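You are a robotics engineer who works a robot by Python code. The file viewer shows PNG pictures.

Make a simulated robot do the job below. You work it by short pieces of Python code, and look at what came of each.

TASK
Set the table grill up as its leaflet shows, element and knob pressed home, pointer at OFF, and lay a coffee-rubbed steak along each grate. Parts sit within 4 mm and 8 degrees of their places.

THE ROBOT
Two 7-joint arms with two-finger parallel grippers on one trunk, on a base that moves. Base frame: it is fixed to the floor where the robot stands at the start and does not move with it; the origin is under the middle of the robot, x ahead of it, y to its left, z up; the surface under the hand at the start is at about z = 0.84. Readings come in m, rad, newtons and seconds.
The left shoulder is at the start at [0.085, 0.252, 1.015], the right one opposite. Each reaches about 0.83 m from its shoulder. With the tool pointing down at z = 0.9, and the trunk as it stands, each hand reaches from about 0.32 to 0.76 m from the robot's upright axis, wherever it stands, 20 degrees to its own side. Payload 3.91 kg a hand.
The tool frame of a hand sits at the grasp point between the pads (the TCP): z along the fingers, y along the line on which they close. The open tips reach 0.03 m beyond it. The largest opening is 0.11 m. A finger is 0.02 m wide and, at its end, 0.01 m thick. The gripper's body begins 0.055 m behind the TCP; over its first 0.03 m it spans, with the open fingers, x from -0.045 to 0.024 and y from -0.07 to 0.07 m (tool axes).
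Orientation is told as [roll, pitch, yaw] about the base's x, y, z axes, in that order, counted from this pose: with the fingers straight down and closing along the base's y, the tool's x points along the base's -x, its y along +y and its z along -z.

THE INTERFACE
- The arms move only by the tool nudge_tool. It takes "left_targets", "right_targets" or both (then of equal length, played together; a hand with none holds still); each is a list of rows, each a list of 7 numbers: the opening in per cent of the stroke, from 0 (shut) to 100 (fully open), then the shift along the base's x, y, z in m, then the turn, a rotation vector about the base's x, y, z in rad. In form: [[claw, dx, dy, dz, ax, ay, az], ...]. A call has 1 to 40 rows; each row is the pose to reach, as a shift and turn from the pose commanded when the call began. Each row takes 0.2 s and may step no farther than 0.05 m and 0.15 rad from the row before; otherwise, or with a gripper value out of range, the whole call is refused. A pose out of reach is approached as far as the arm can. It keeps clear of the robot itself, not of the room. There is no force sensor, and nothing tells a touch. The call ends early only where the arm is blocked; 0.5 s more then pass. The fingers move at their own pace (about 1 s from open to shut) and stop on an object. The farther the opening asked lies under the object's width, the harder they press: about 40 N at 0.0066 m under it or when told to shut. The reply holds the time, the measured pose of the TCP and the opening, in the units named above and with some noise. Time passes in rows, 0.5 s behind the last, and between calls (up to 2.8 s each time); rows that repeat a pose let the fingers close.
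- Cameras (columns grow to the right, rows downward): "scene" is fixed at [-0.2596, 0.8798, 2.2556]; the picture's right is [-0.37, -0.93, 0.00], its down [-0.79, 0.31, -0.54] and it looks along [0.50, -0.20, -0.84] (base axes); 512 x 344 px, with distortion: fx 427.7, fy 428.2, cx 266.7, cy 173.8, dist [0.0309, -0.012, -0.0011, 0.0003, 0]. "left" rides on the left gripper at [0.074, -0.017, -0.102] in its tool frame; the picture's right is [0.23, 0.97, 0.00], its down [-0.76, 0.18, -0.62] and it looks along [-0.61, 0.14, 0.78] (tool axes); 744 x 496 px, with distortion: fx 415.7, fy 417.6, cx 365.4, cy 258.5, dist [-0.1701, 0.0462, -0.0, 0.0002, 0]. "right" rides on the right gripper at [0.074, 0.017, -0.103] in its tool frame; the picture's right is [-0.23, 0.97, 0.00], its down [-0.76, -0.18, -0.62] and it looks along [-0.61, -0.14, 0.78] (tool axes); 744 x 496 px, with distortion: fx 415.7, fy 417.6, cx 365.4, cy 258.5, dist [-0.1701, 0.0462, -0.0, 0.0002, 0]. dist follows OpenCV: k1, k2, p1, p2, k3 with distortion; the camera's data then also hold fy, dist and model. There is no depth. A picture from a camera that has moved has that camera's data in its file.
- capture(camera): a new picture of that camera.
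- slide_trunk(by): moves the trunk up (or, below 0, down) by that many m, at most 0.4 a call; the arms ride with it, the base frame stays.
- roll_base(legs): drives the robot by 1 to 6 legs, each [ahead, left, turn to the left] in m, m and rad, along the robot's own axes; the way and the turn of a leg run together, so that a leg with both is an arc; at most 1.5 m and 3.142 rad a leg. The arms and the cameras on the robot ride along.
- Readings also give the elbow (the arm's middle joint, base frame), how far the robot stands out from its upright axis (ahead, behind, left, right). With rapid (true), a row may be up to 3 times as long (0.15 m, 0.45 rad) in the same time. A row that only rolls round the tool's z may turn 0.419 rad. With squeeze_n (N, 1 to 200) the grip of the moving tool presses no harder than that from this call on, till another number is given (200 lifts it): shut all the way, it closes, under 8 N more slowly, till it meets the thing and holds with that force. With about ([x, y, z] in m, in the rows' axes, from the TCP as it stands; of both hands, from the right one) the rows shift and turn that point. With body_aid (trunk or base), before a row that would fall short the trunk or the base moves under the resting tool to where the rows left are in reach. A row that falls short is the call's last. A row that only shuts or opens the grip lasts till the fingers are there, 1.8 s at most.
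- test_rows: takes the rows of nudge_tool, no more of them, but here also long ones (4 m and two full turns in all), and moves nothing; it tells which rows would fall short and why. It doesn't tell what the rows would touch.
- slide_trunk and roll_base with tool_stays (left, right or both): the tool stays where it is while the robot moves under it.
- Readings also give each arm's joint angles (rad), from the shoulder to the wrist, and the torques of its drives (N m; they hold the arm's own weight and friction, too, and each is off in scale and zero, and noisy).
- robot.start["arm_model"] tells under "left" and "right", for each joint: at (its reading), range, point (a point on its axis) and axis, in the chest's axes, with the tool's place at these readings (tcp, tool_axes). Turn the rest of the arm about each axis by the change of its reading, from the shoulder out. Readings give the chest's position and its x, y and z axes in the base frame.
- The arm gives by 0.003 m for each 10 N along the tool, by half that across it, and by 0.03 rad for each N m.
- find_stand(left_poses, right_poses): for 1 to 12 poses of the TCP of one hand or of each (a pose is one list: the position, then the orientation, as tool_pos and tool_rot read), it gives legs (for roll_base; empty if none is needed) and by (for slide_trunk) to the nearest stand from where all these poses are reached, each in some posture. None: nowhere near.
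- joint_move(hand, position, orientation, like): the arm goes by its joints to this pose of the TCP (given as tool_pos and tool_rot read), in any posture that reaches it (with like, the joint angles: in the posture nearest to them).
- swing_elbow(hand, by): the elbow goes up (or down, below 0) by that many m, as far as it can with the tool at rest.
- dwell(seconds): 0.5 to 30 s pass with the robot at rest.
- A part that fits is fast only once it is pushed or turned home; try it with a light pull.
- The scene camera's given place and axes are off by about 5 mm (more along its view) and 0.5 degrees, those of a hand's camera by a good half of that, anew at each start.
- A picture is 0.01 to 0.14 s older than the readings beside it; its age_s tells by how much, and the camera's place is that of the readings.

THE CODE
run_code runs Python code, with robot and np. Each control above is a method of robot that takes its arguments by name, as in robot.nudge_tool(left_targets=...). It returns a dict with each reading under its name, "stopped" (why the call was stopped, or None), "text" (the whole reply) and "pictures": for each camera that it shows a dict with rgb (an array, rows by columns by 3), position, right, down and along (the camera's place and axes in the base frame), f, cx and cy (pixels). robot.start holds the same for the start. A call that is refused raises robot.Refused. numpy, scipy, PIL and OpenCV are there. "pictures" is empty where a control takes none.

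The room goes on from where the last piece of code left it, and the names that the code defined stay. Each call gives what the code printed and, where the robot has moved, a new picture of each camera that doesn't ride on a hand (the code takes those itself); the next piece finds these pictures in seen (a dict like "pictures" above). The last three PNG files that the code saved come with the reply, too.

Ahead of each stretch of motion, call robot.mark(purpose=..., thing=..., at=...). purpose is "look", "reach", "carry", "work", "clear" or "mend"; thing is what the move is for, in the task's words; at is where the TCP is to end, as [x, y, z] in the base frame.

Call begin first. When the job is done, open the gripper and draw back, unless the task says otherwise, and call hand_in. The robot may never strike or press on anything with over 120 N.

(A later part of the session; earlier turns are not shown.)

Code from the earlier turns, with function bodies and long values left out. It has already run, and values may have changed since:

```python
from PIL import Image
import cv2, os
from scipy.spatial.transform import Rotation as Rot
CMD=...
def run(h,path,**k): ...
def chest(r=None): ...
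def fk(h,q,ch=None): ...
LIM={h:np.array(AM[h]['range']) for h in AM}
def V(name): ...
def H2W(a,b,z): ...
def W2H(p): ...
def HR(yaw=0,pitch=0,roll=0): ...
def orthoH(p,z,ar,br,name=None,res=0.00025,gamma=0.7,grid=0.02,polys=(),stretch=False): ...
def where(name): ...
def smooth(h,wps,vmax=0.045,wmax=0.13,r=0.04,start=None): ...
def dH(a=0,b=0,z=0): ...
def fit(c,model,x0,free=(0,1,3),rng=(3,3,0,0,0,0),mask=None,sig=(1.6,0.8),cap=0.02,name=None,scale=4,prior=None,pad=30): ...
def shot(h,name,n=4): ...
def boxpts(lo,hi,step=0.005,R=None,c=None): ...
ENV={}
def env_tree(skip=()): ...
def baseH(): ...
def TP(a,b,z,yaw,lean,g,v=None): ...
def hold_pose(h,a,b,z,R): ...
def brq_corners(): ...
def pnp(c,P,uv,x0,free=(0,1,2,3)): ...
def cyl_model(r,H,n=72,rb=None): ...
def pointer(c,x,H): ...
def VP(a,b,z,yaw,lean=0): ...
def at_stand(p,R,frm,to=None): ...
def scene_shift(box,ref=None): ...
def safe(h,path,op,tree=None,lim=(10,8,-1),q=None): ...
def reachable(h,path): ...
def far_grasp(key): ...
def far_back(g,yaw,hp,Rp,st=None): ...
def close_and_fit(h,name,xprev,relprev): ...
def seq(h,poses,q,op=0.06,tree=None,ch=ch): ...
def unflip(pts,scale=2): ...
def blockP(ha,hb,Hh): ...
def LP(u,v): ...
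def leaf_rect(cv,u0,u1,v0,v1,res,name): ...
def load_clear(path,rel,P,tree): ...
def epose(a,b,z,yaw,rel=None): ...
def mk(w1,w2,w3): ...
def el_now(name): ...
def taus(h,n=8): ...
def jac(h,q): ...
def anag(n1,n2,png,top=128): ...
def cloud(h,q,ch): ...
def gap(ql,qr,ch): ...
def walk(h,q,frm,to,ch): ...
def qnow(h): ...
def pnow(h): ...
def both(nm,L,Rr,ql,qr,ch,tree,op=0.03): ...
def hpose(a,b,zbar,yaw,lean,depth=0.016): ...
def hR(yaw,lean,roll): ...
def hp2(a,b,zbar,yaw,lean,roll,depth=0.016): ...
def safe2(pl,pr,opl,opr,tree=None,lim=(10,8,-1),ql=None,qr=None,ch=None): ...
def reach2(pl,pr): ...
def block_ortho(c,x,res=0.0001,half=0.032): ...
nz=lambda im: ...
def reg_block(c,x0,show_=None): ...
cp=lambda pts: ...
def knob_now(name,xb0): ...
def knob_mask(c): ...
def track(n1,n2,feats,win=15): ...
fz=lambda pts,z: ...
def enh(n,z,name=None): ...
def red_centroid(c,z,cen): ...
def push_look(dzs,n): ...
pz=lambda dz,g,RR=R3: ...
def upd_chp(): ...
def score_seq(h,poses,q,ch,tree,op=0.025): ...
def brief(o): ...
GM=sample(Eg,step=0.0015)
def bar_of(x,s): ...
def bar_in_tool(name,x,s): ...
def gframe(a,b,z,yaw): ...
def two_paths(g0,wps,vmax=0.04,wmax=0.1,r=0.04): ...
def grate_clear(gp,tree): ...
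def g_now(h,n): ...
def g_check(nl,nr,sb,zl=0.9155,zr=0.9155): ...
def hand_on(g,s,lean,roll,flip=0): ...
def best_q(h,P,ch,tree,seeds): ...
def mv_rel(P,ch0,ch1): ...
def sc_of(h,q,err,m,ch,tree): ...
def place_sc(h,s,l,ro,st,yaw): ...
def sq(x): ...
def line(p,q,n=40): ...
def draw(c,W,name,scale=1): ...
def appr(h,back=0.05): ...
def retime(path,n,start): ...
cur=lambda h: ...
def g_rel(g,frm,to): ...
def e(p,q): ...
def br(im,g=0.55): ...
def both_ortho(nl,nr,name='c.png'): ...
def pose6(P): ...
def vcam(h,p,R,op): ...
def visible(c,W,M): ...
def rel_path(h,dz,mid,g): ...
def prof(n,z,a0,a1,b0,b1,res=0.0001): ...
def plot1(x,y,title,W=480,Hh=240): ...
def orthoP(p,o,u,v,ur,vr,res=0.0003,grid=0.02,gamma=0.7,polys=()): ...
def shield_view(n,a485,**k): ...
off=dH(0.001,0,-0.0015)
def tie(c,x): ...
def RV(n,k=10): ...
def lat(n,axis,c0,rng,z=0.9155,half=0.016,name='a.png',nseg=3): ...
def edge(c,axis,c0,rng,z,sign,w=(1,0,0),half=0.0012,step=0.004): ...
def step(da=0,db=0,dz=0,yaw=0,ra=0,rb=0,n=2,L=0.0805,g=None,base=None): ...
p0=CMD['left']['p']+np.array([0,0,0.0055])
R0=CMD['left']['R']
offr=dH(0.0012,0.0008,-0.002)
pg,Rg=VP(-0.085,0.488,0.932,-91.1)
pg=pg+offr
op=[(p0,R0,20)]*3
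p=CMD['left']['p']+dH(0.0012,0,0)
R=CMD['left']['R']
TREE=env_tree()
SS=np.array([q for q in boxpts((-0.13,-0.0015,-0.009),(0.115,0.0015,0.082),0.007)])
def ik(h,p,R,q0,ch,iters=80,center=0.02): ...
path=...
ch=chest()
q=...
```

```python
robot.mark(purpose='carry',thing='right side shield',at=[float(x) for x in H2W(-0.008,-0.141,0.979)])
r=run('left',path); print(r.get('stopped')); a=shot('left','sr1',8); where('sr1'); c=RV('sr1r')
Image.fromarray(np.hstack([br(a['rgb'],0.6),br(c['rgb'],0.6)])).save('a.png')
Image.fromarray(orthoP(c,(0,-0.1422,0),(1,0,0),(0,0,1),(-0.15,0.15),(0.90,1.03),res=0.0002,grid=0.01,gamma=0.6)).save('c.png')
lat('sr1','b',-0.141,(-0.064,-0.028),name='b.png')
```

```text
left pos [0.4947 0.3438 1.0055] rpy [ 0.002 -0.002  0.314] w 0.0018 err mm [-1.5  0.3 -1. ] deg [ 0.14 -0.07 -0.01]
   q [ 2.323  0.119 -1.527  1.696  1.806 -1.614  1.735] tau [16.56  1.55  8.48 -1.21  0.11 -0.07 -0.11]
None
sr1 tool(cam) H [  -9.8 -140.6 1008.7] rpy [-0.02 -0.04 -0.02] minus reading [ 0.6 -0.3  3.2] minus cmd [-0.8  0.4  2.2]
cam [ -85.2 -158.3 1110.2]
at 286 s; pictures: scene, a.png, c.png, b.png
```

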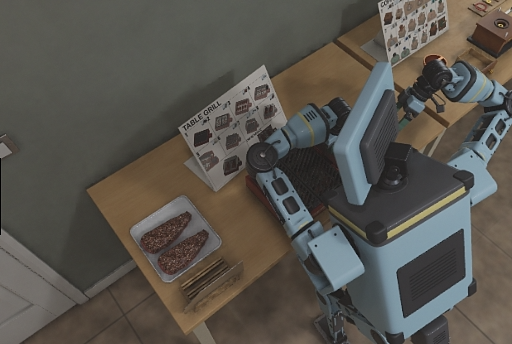

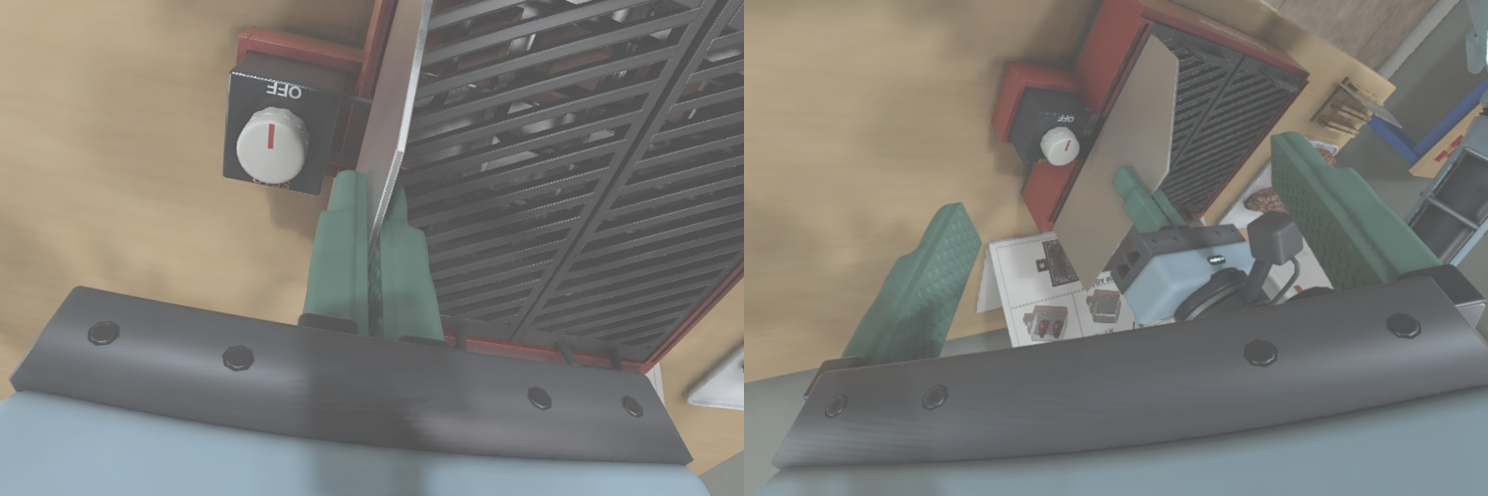

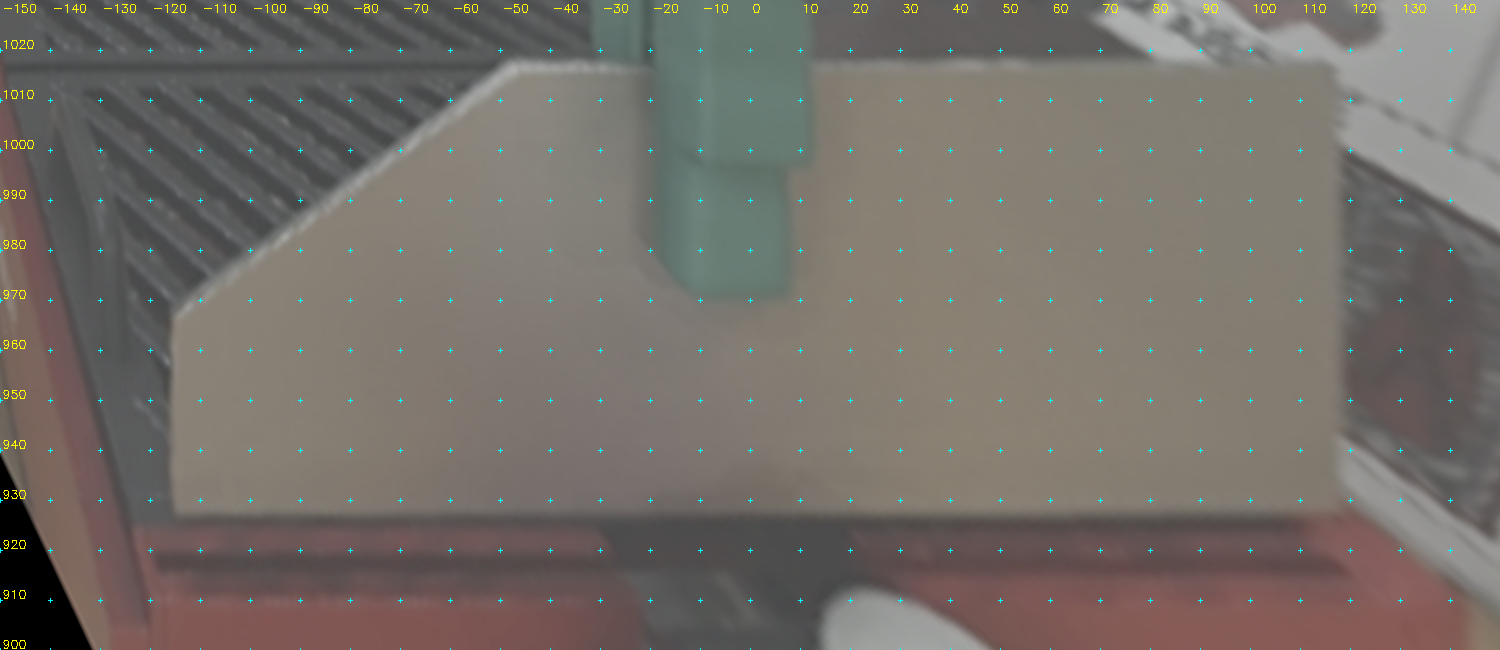

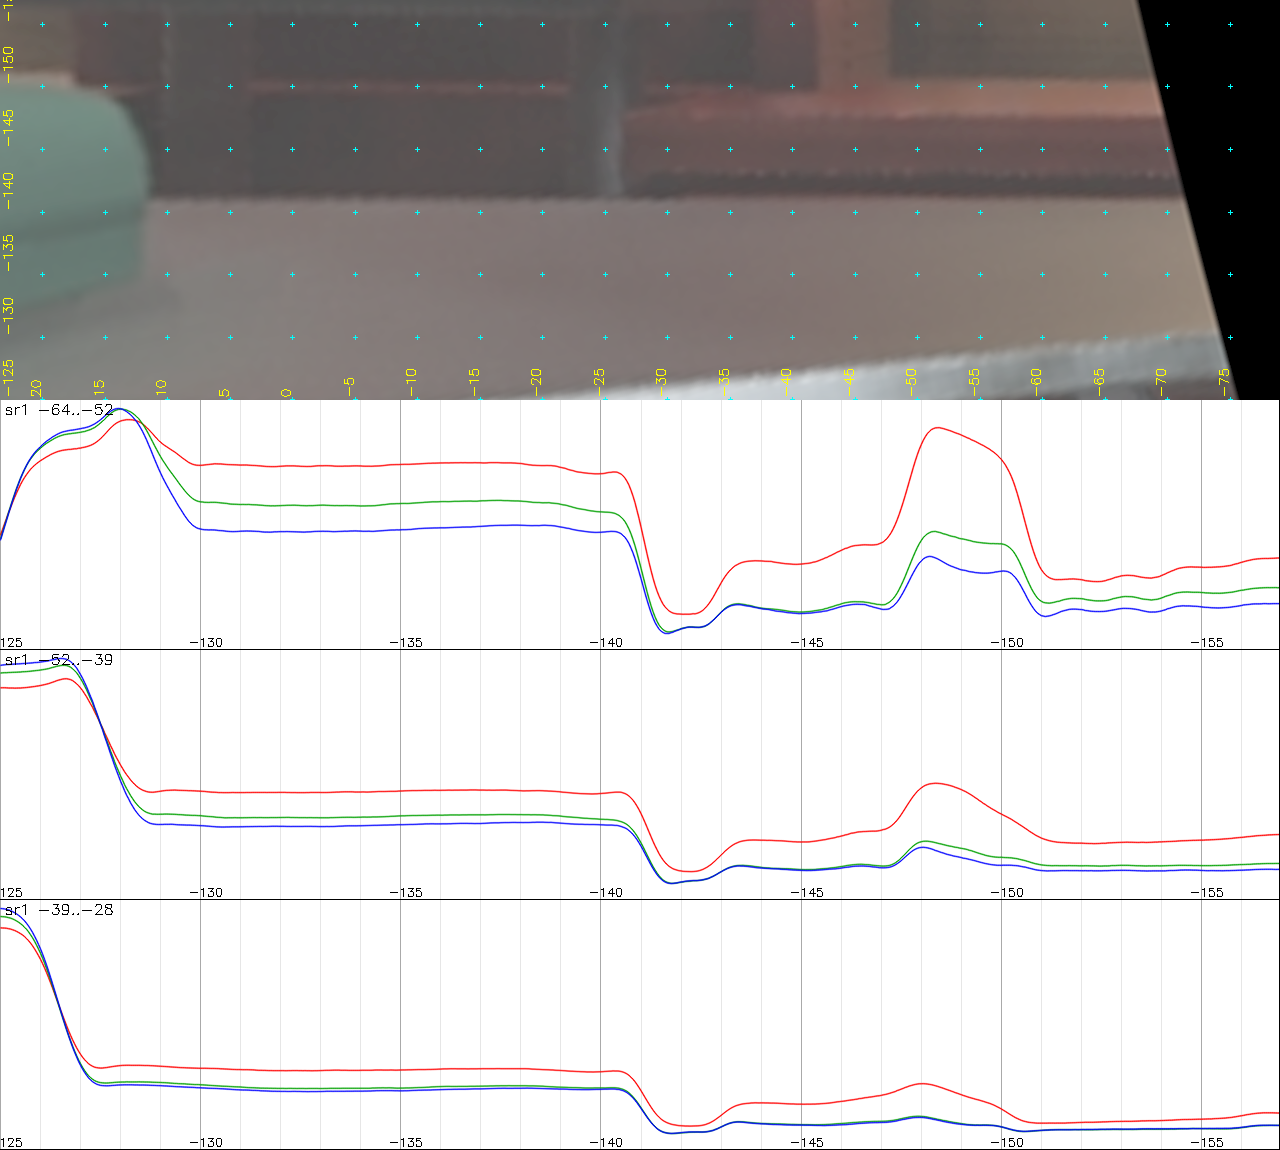

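```python
r=run('left',step(-1.0,0,-7.5,rb=-1.0,n=2,L=0.0815))
a=shot('left','sr2',8); where('sr2'); c=RV('sr2r')
Image.fromarray(orthoP(c,(0,-0.1422,0),(1,0,0),(0,0,1),(-0.15,0.15),(0.90,1.03),res=0.0002,grid=0.01,gamma=0.6)).save('c.png')
lat('sr2','b',-0.141,(-0.064,-0.028),name='b.png')
```

```text
left pos [0.4936 0.3416 0.9989] rpy [ 0.    -0.017  0.313] w 0.0018 err mm [-0.3 -1.2 -0.1] deg [-0.01  0.02 -0.07]
   q [ 2.316  0.119 -1.538  1.717  1.782 -1.6    1.752] tau [16.45  1.11  8.5  -0.77 -0.02  0.12 -0.11]
sr2 tool(cam) H [ -12.1 -141.1 1001.1] rpy [-0.03 -1.01 -0.09] minus reading [0.  0.9 2.2] minus cmd [-0.6 -0.1  2.1]
cam [ -89.2 -158.7 1101.3]
at 287 s; pictures: scene, c.png, b.png
```

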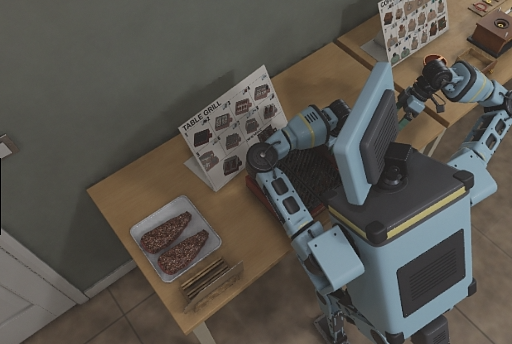

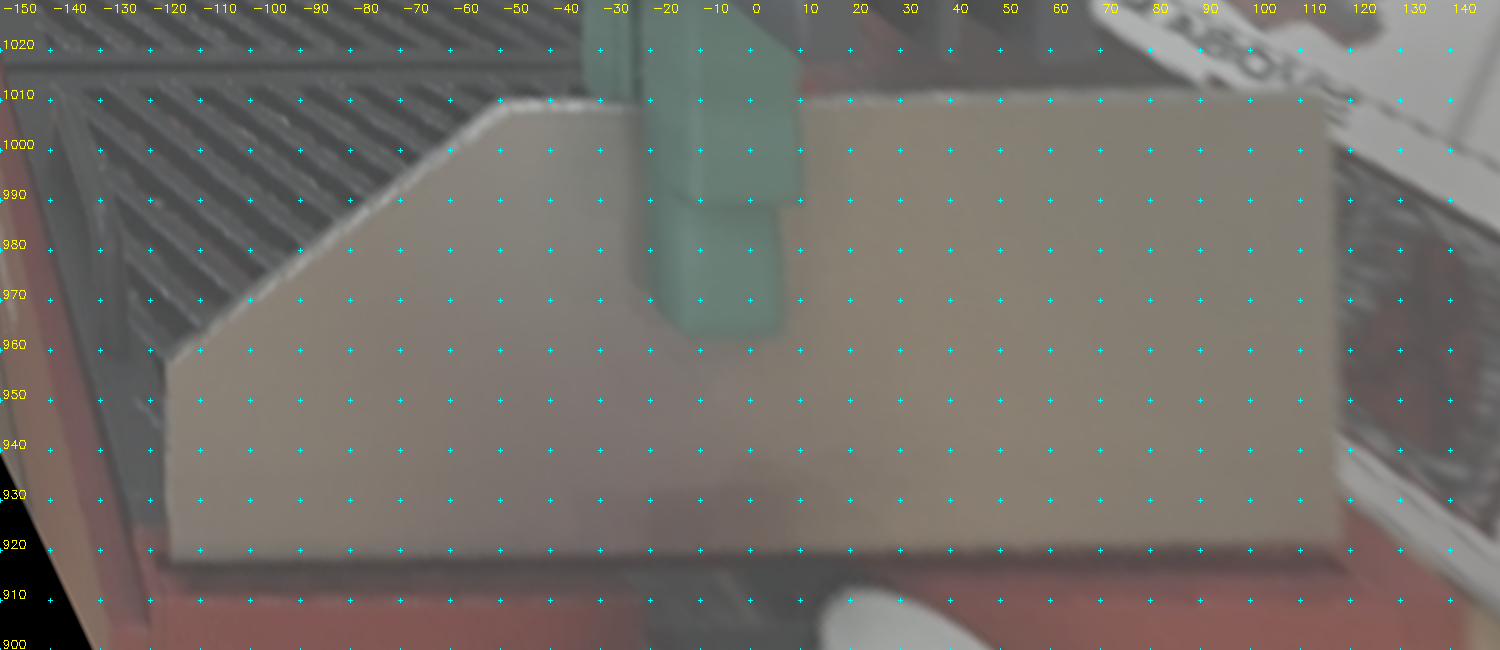

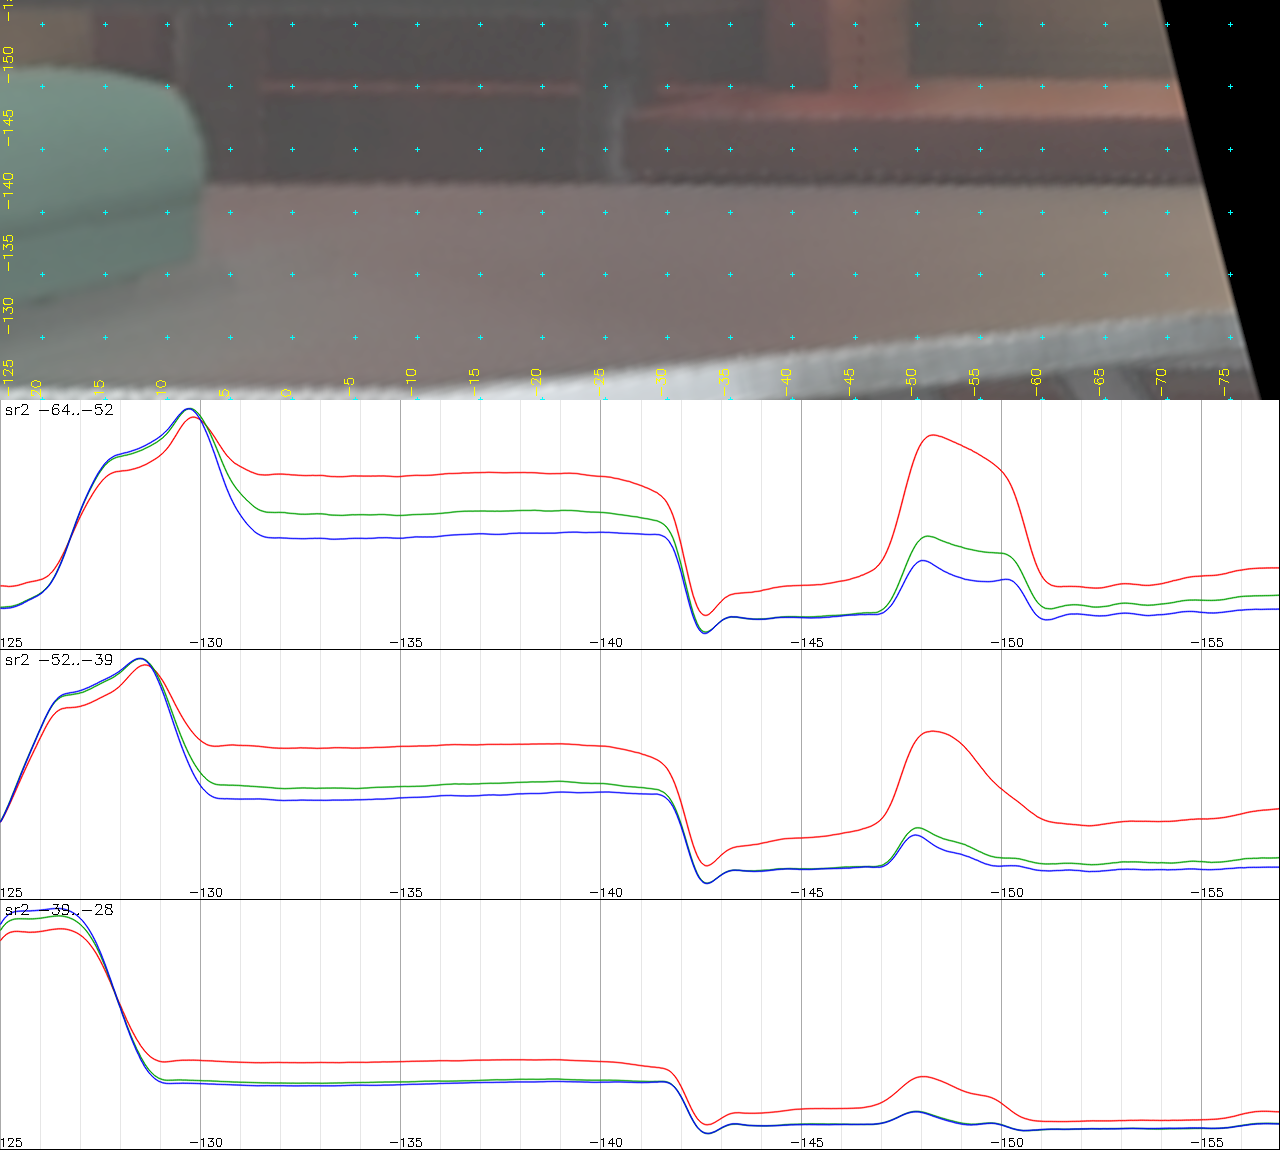

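```python
p1=step(-0.5,0.45,-1.0,n=1,L=0.0815); p2=step(0,0,-8.5,n=3,base=p1[-1],L=0.0815)
r=run('left',p1+p2)
a=shot('left','sr3',6); where('sr3'); c=RV('sr3r')
Image.fromarray(orthoP(c,(0,-0.1422,0),(1,0,0),(0,0,1),(-0.15,0.15),(0.90,1.03),res=0.0002,grid=0.01,gamma=0.6)).save('c.png')
```

```text
left pos [0.4941 0.3426 0.9887] rpy [ 0.    -0.018  0.314] w 0.0018 err mm [ 0.8 -0.5 -0.8] deg [ 0.01 -0.03 -0.01]
   q [ 2.307  0.12  -1.562  1.726  1.772 -1.574  1.754] tau [15.97  1.09  8.58 -1.48  0.19 -0.02 -0.08]
sr3 tool(cam) H [ -11.5 -140.4  992.8] rpy [-0.09 -0.99 -0.04] minus reading [-0.2  0.8  4.1] minus cmd [0.5 0.1 3.4]
at 288 s; pictures: scene, c.png
```

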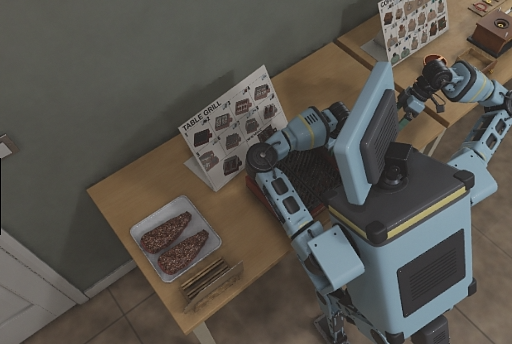

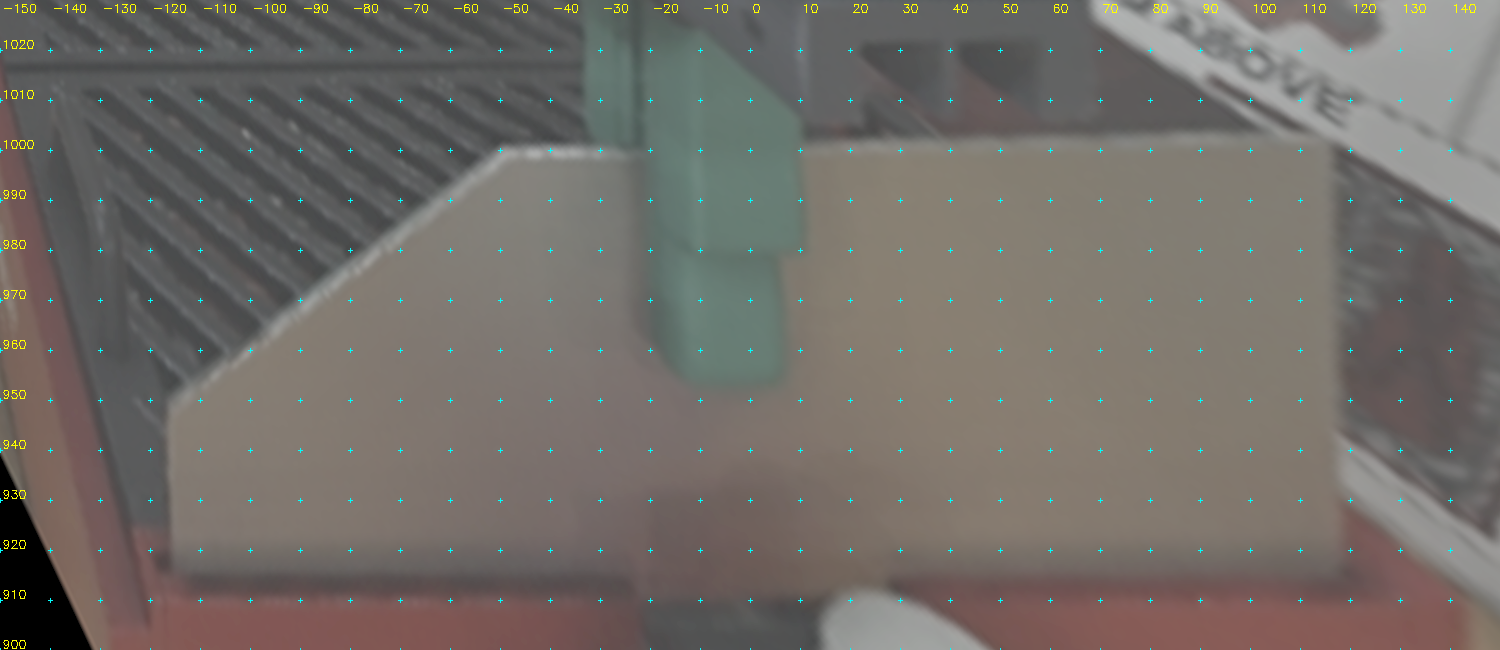

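```python
r=run('left',step(-1.0,0,-14,rb=1.0,n=3,L=0.0815))
a=shot('left','sr4',6); where('sr4'); c=RV('sr4r')
Image.fromarray(orthoP(c,(0,-0.1422,0),(1,0,0),(0,0,1),(-0.15,0.15),(0.89,1.02),res=0.0002,grid=0.01,gamma=0.6)).save('c.png')
```

```text
left pos [0.4932 0.3433 0.9783] rpy [-0.003  0.     0.314] w 0.0018 err mm [-0.5  0.1  2.8] deg [-0.16 -0.05 -0.01]
   q [ 2.281  0.124 -1.573  1.726  1.761 -1.56   1.751] tau [14.72 -0.31  7.01 -0.56 -0.09  0.02 -0.04]
sr4 tool(cam) H [ -12.3 -140.2  980.6] rpy [-0.23 -0.08 -0.05] minus reading [-0.4  0.1  2.3] minus cmd [-0.8  0.4  5.1]
at 289 s; pictures: scene, c.png
```

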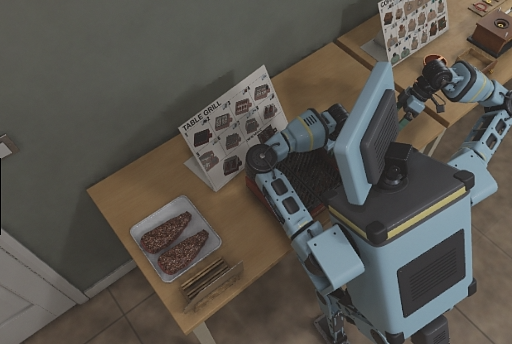

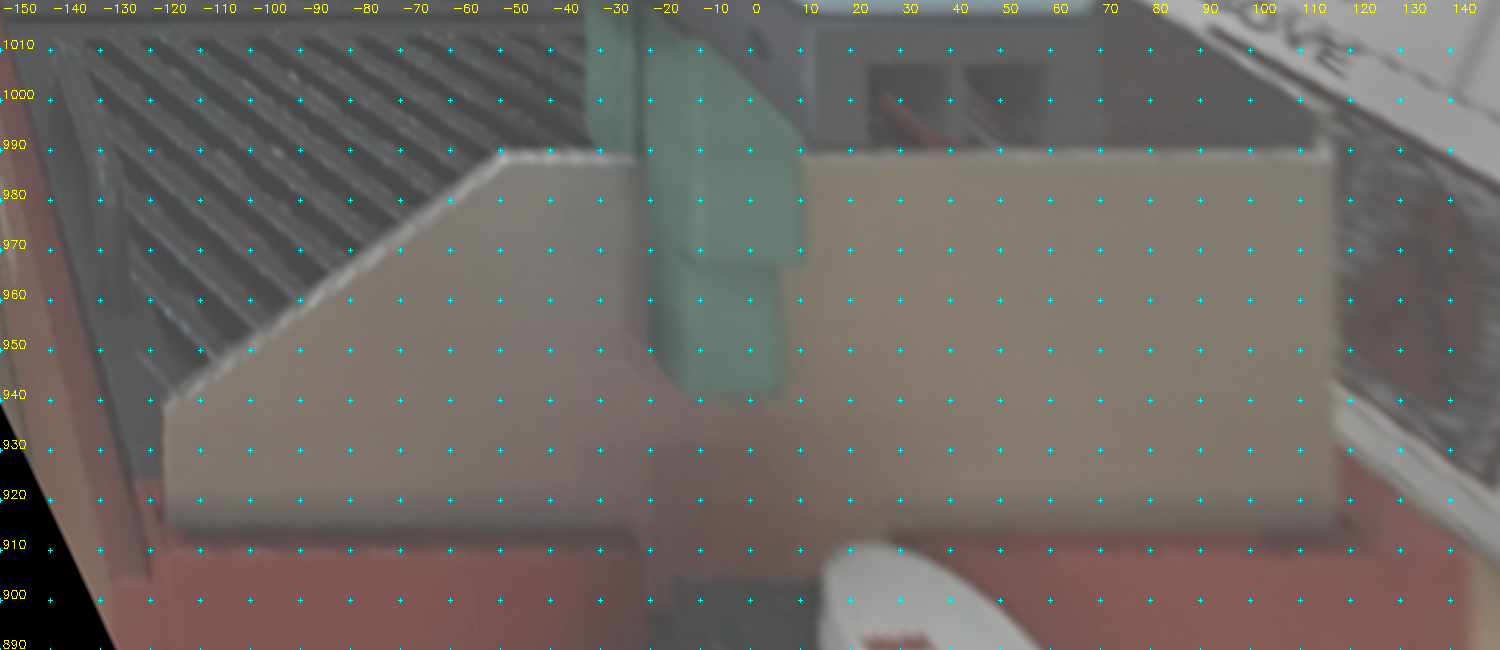

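```python
ENV['shR']=np.array([q for q in boxpts((-0.117,-0.143,0.915),(0.117,-0.139,0.988),0.006) if q[2]<0.94+(q[0]+0.117)*0.73]); TREE=env_tree()
p0=CMD['left']['p']+np.array([0,0,0.0025]); R0=CMD['left']['R']
pg,Rg=VP(-0.1205,0.488,0.932,-91.1); pg=pg+dH(0.0005,0.0012,-0.0025)
op=[(p0,R0,20)]*3
path=smooth('left',[(p0+np.array([0,0,0.062]),R0,20,0.025),(H2W(0.0,0.30,1.03),HR(-68),20,0.048),(pg+np.array([0,0,0.07]),Rg,20,0.048),(pg,Rg,20,0.02)],start=dict(p=p0,R=R0,g=20),r=0.02)
safe('left',path,0.023,tree=env_tree(('shields',)))
if reachable('left',op+path):
    robot.mark(purpose='clear',thing='right side shield',at=[float(x) for x in p0+np.array([0,0,0.06])])
    r=run('left',op+path[:3]); c=RV('sr5r',6)
    Image.fromarray(orthoP(c,(0,-0.1422,0),(1,0,0),(0,0,1),(-0.15,0.15),(0.89,1.02),res=0.0002,grid=0.01,gamma=0.6)).save('c.png')
    robot.mark(purpose='reach',thing='left side shield',at=[float(x) for x in pg])
    r=run('left',path[3:]); a=shot('left','rk6',8); where('rk6'); print(r.get('stopped'))
    Image.fromarray(br(a['rgb'],0.7)).save('a.png')
    orthoH(V('rk6'),0.9405,(-0.15,-0.08),(0.44,0.57),'b.png',res=0.0001,grid=0.01,gamma=0.7)
```

```text
safe {'arm': (118, 'shR', 0), 'body': (70, 'shR', 0), 'fing': (9, 'shR', 0), 'self': 71, 'm': 0.12, 'err': 0}
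left pos [0.4858 0.3661 1.0401] rpy [-0.007 -0.002  0.244] w 0.0219 err mm [-1.1 -0.2  0.6] deg [-0.36 -0.21 -0.31]
   q [ 2.381  0.187 -1.487  1.744  1.871 -1.649  1.66 ] tau [14.72  1.21  7.93 -1.75  0.06 -0.14 -0.16]
left pos [0.1955 0.9087 0.9295] rpy [ 0.002 -0.003 -1.275] w 0.0219 err mm [-0.4  0.1 -0. ] deg [-0.13 -0.16  0.05]
   q [ 1.908  2.176 -1.403  2.203  1.665 -1.518 -1.407] tau [-1.65  2.95  7.85 -0.15  0.09  0.02 -0.2 ]
rk6 tool(cam) H [-119.6  488.7  931.8] rpy [  0.04   0.02 -91.18] minus reading [ 0.7 -0.7  2.3] minus cmd [ 0.4 -0.5  2.3]
None
at 294 s; pictures: scene, c.png, a.png, b.png
```

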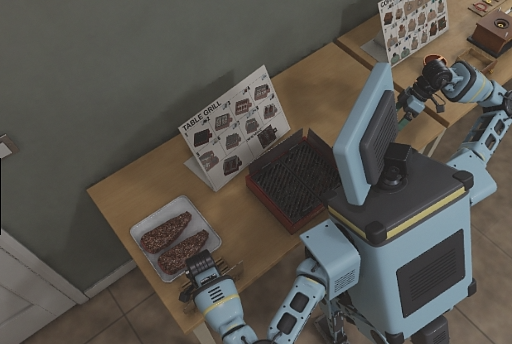

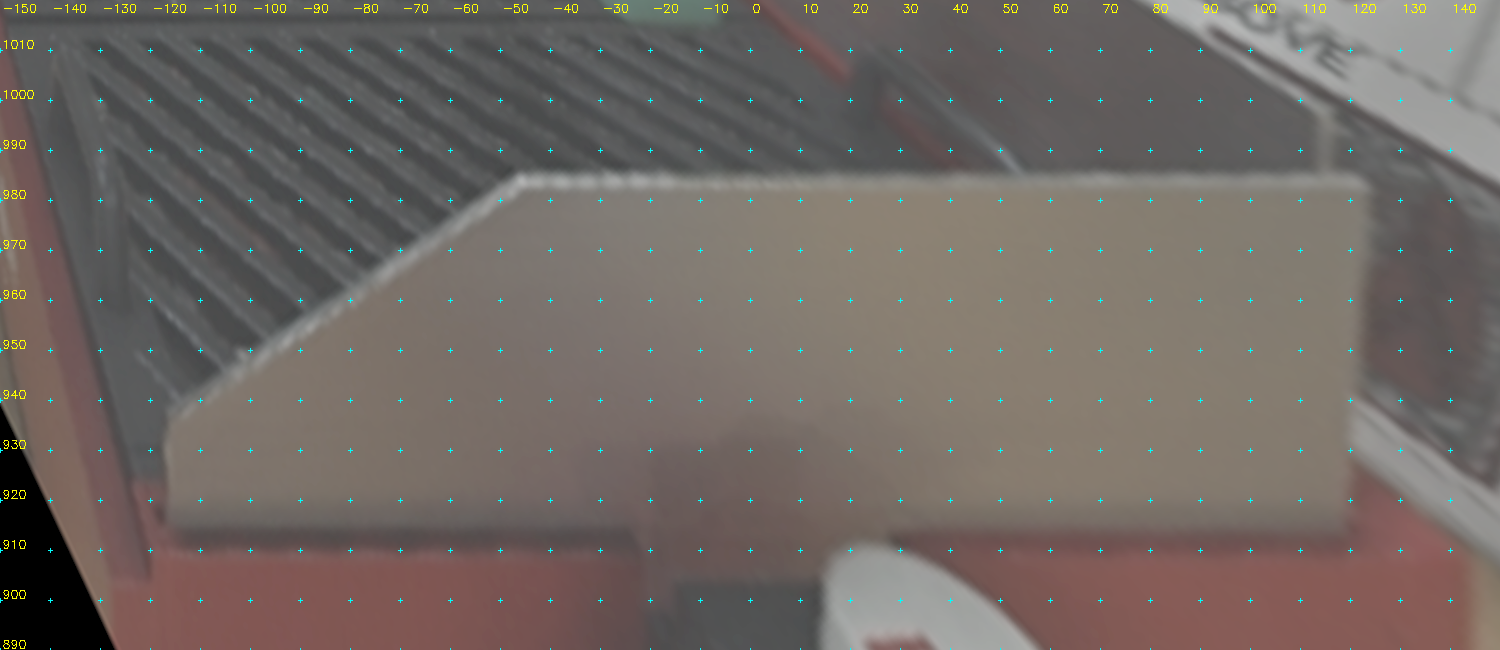

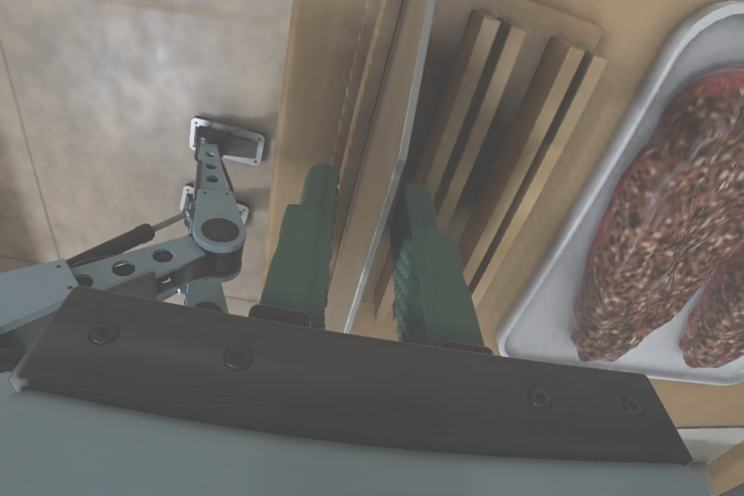

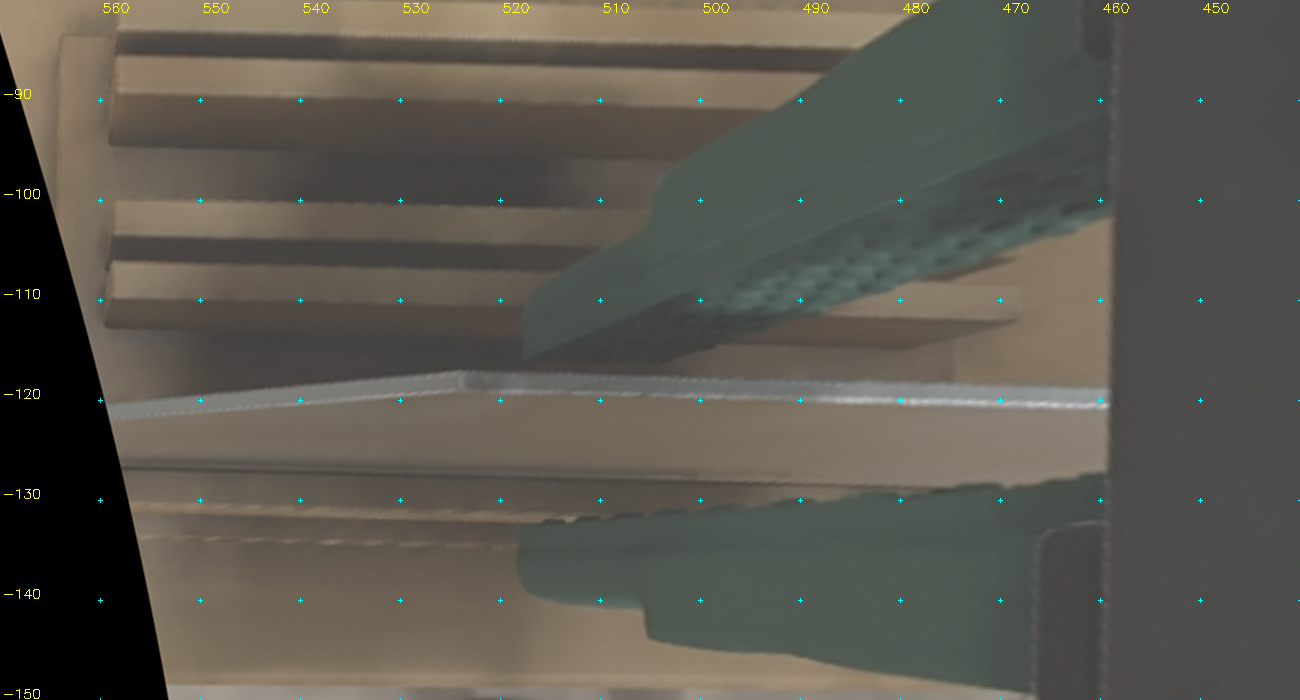

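```python
p=CMD['left']['p']+dH(0.0003,0,0); R=CMD['left']['R']
r=run('left',[(p,R,0)]*4,squeeze_n=200)
ENV.pop('shields',None); TREE=env_tree()
path=smooth('left',[(p+np.array([0,0,0.042]),R,0,0.014),(H2W(-0.06,0.46,1.02)+off,HR(-85),0,0.035),(H2W(-0.015,0.23,1.04)+off,HR(-12),0,0.048),(H2W(-0.016,0.141,1.035)+off,HR(0),0,0.04),(H2W(-0.0125,0.141,1.008)+off,HR(0),0,0.02)],r=0.04,wmax=0.13)
print(len(path),[ (lambda w:(round(w[0]*1000),str(w[1])))(load_clear([x],(np.zeros(3),np.eye(3)),SS,TREE)) for x in path])
safe2(path,[],0.003,0.11,tree=env_tree(('rack',))); print(reachable('left',path))
```

```text
left pos [0.1955 0.9087 0.9297] rpy [ 0.002 -0.001 -1.275] w 0.0018 err mm [-0.7  0.   0.2] deg [-0.02 -0.13  0.05]
   q [ 1.909  2.176 -1.403  2.204  1.665 -1.518 -1.407] tau [-1.83  3.13  7.39 -0.2   0.09 -0.11 -0.12]
19 [(1, 'rack'), (1, 'rack'), (11, 'rack'), (32, 'rack'), (51, 'rack'), (60, 'rack'), (64, 'rack'), (66, 'rack'), (68, 'rack'), (70, 'rack'), (72, 'rack'), (75, 'rack'), (80, 'housing'), (74, 'housing'), (68, 'housing'), (53, 'housing'), (29, 'shB'), (16, 'shB'), (9, 'housing')]
safe gap 334
   left {'arm': (172, 'housing', 0), 'body': (120, 'shB', 18), 'fing': (60, 'housing', 18), 'self': 70, 'm': 0.23, 'err': 0}
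   right {'arm': (255, 'housing', 0), 'body': (273, 'shR', 0), 'fing': (200, 'shR', 0), 'self': 95, 'm': 0.26, 'err': 0}
True
at 295 s; pictures: scene
```

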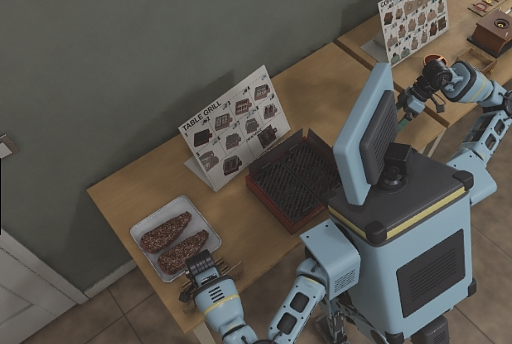

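```python
robot.mark(purpose='carry',thing='left side shield',at=[float(x) for x in H2W(-0.0125,0.141,0.979)])
r=run('left',path); print(r.get('stopped')); a=shot('left','sl1',8); where('sl1'); c=RV('sl1r')
Image.fromarray(np.hstack([br(a['rgb'],0.6),br(c['rgb'],0.6)])).save('a.png')
Image.fromarray(orthoP(c,(0,0.1398,0),(1,0,0),(0,0,1),(-0.15,0.15),(0.90,1.03),res=0.0002,grid=0.01,gamma=0.6)).save('c.png')
lat('sl1','b',0.141,(-0.062,0.004),name='b.png')
```

```text
left pos [0.4072 0.6101 1.0075] rpy [-0.004 -0.003  0.308] w 0.0018 err mm [ 0.5 -0.9  1. ] deg [-0.17 -0.23 -0.35]
   q [ 2.183  0.997 -1.321  2.283  1.82  -1.778  1.461] tau [11.96 -0.37  7.58 -1.21  0.2  -0.11 -0.21]
None
sl1 tool(cam) H [ -10.7  141.2 1009.3] rpy [-0.15 -0.22 -0.6 ] minus reading [0.6 1.2 1.8] minus cmd [0.8 0.2 2.8]
cam [ -86.6  124.5 1110.6]
at 300 s; pictures: scene, a.png, c.png, b.png
```

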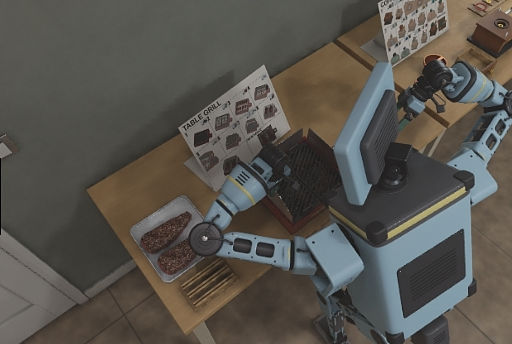

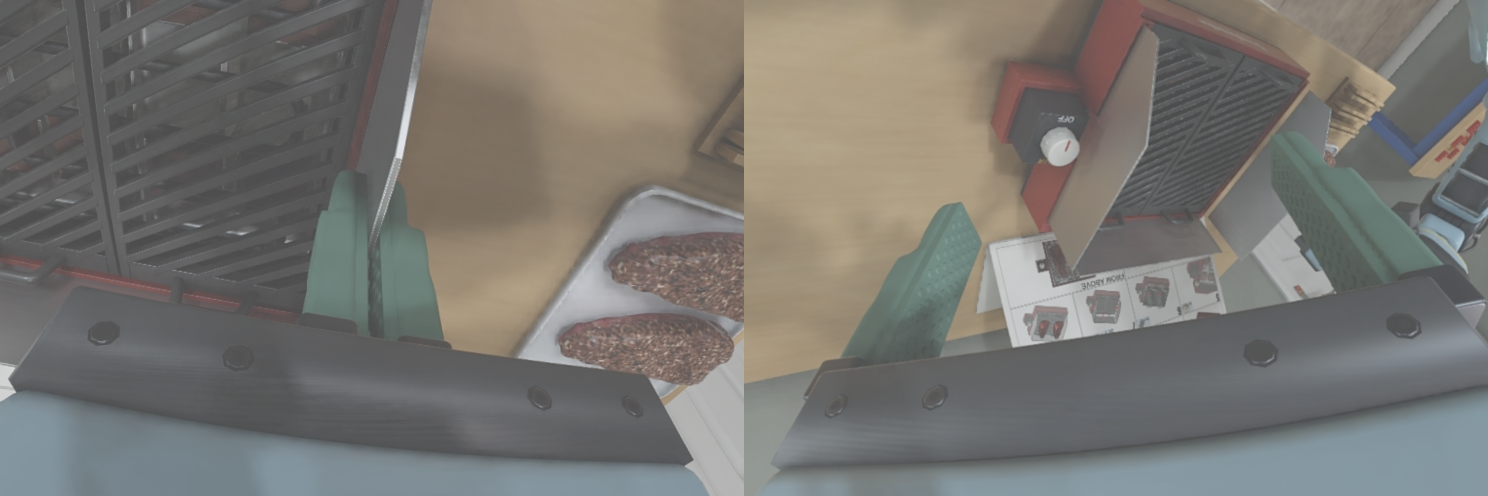

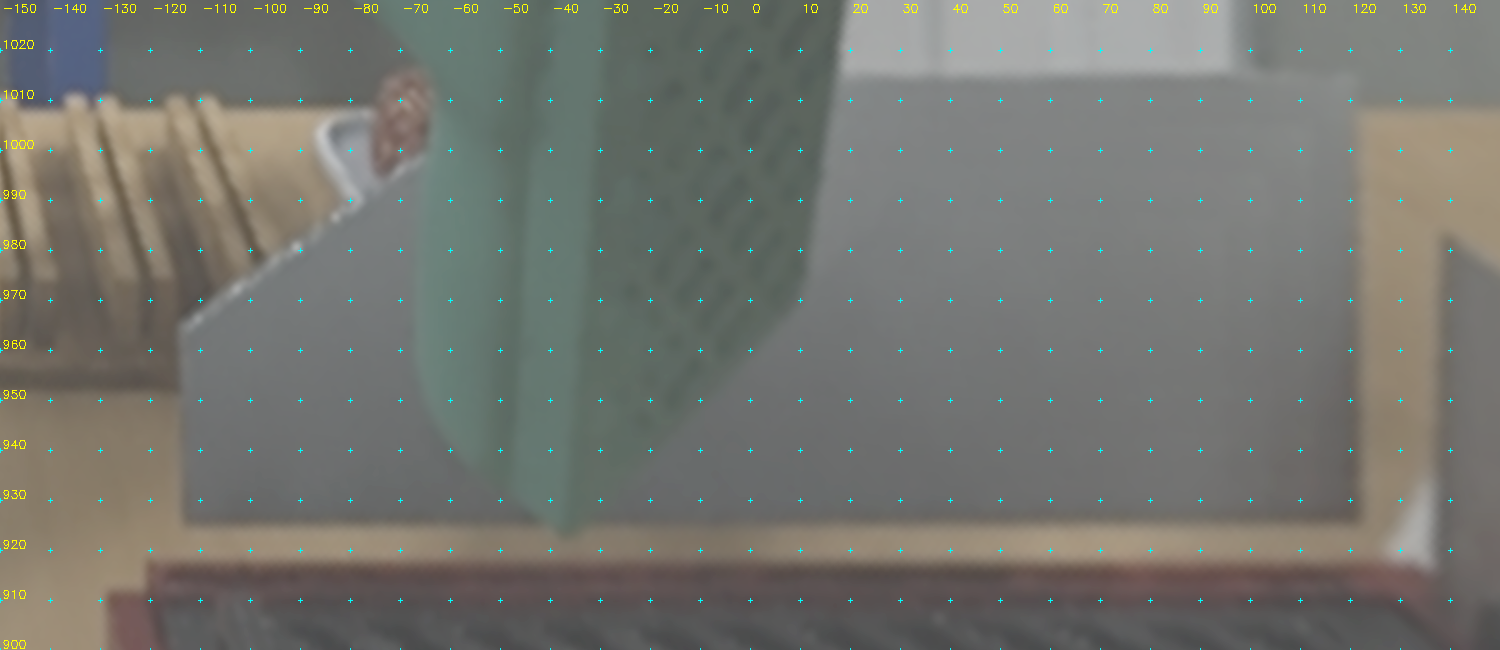

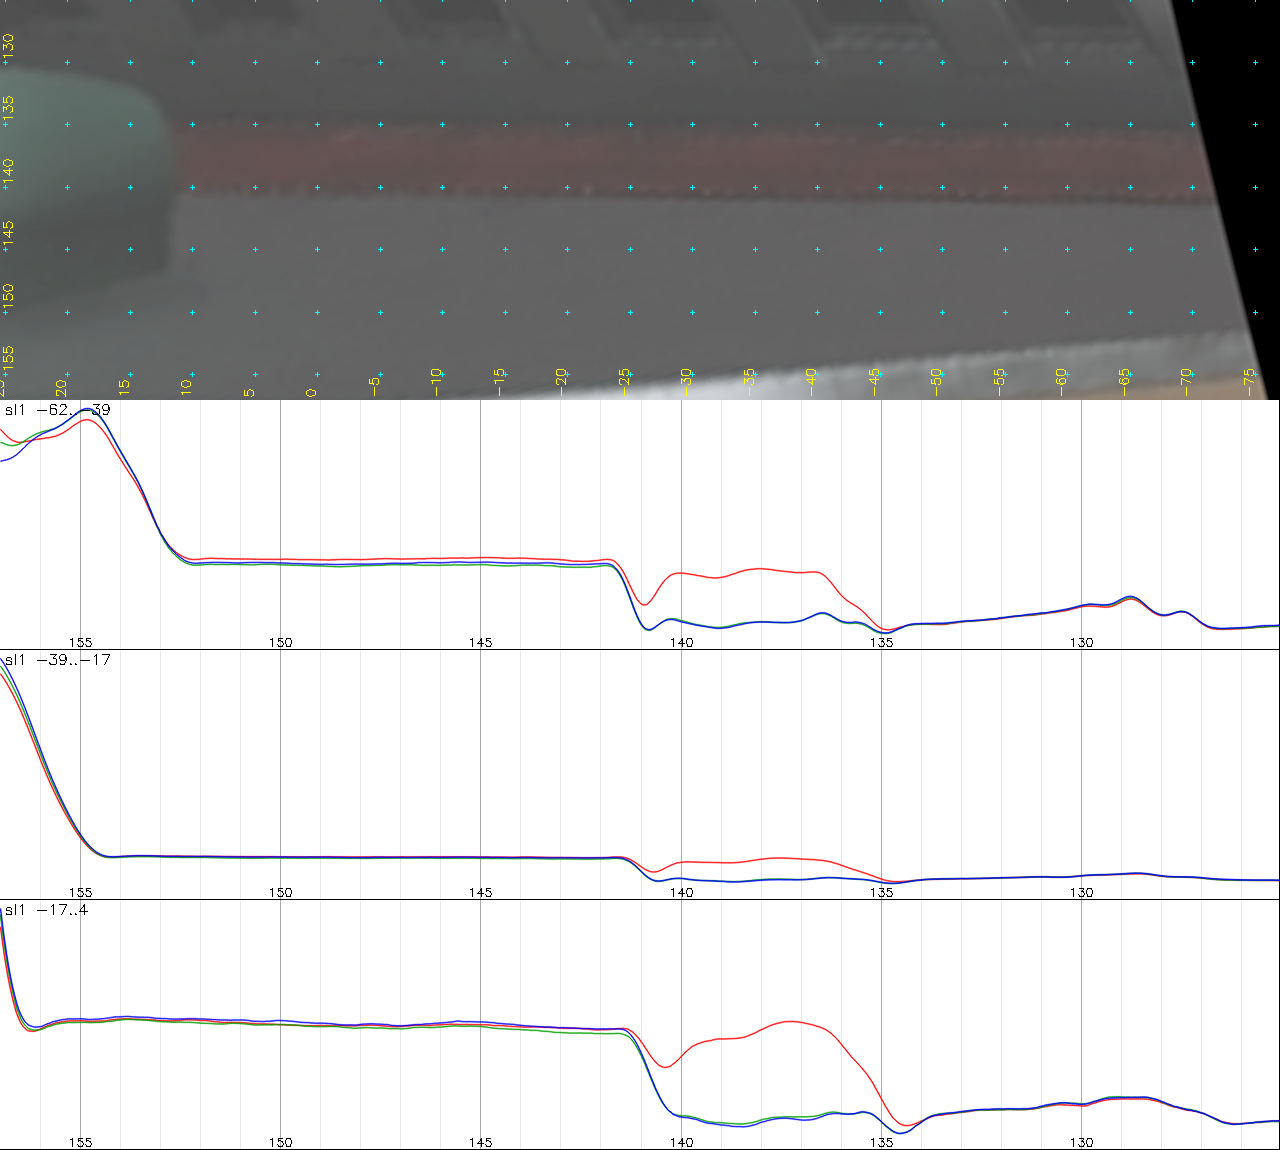

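```python
c=V('sl1')
print('shield low edge',edge(c,'b',0.141,(-0.068,0.008),0.9155,1,w=(0,1,1)))
print('rim inner',edge(c,'b',0.1357,(-0.068,0.008),0.9155,1,w=(1,-0.5,-0.5),half=0.0015))
print('rim outer red',edge(c,'b',0.1405,(-0.068,0.008),0.9155,-1,w=(1,-0.5,-0.5),half=0.001))
print('back rim inner',edge(c,'a',0.1225,(0.0,0.1),0.9155,1,w=(1,-0.5,-0.5),half=0.004))
orthoH(c,0.9155,(-0.09,0.145),(-0.05,0.16),'a.png',res=0.00025,grid=0.01,gamma=0.5)
c=V('sr1'); print('right groove, for comparison',edge(c,'b',-0.1411,(-0.068,0.008),0.9155,1,w=(0,1,1)),edge(c,'b',-0.1476,(-0.072,-0.032),0.9155,-1,w=(1,0,0),step=0.002))
print(np.round(fit(V('sl1'),GM,[0,68,913,0],free=(0,1,2,3),rng=(2,2,0,0,0,0)),1), np.round(fit(V('sl1'),GM,[0,-66,913,0],free=(0,1,2,3),rng=(2,2,0,0,0,0)),1))
c=RV('sl1r',16); Image.fromarray(cv2.resize(br(c['rgb'][55:125,520:600],0.55),None,fx=12,fy=12,interpolation=cv2.INTER_CUBIC)).save('b.png')
```

```text
shield low edge [140.73  -0.61   0.03]
rim inner [135.66  -0.27   0.14]
rim outer red [140.25  -0.63   0.05]
back rim inner [119.09  -1.91   2.18]
right groove, for comparison [-140.98    0.09    0.05] [-147.35    0.3     0.07]
[  0.1  67.6 913.   -0.6   0.    0. ] [ -0.8 -65.5 913.2   0.2   0.    0. ]
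at 300 s; pictures: a.png, b.png
```

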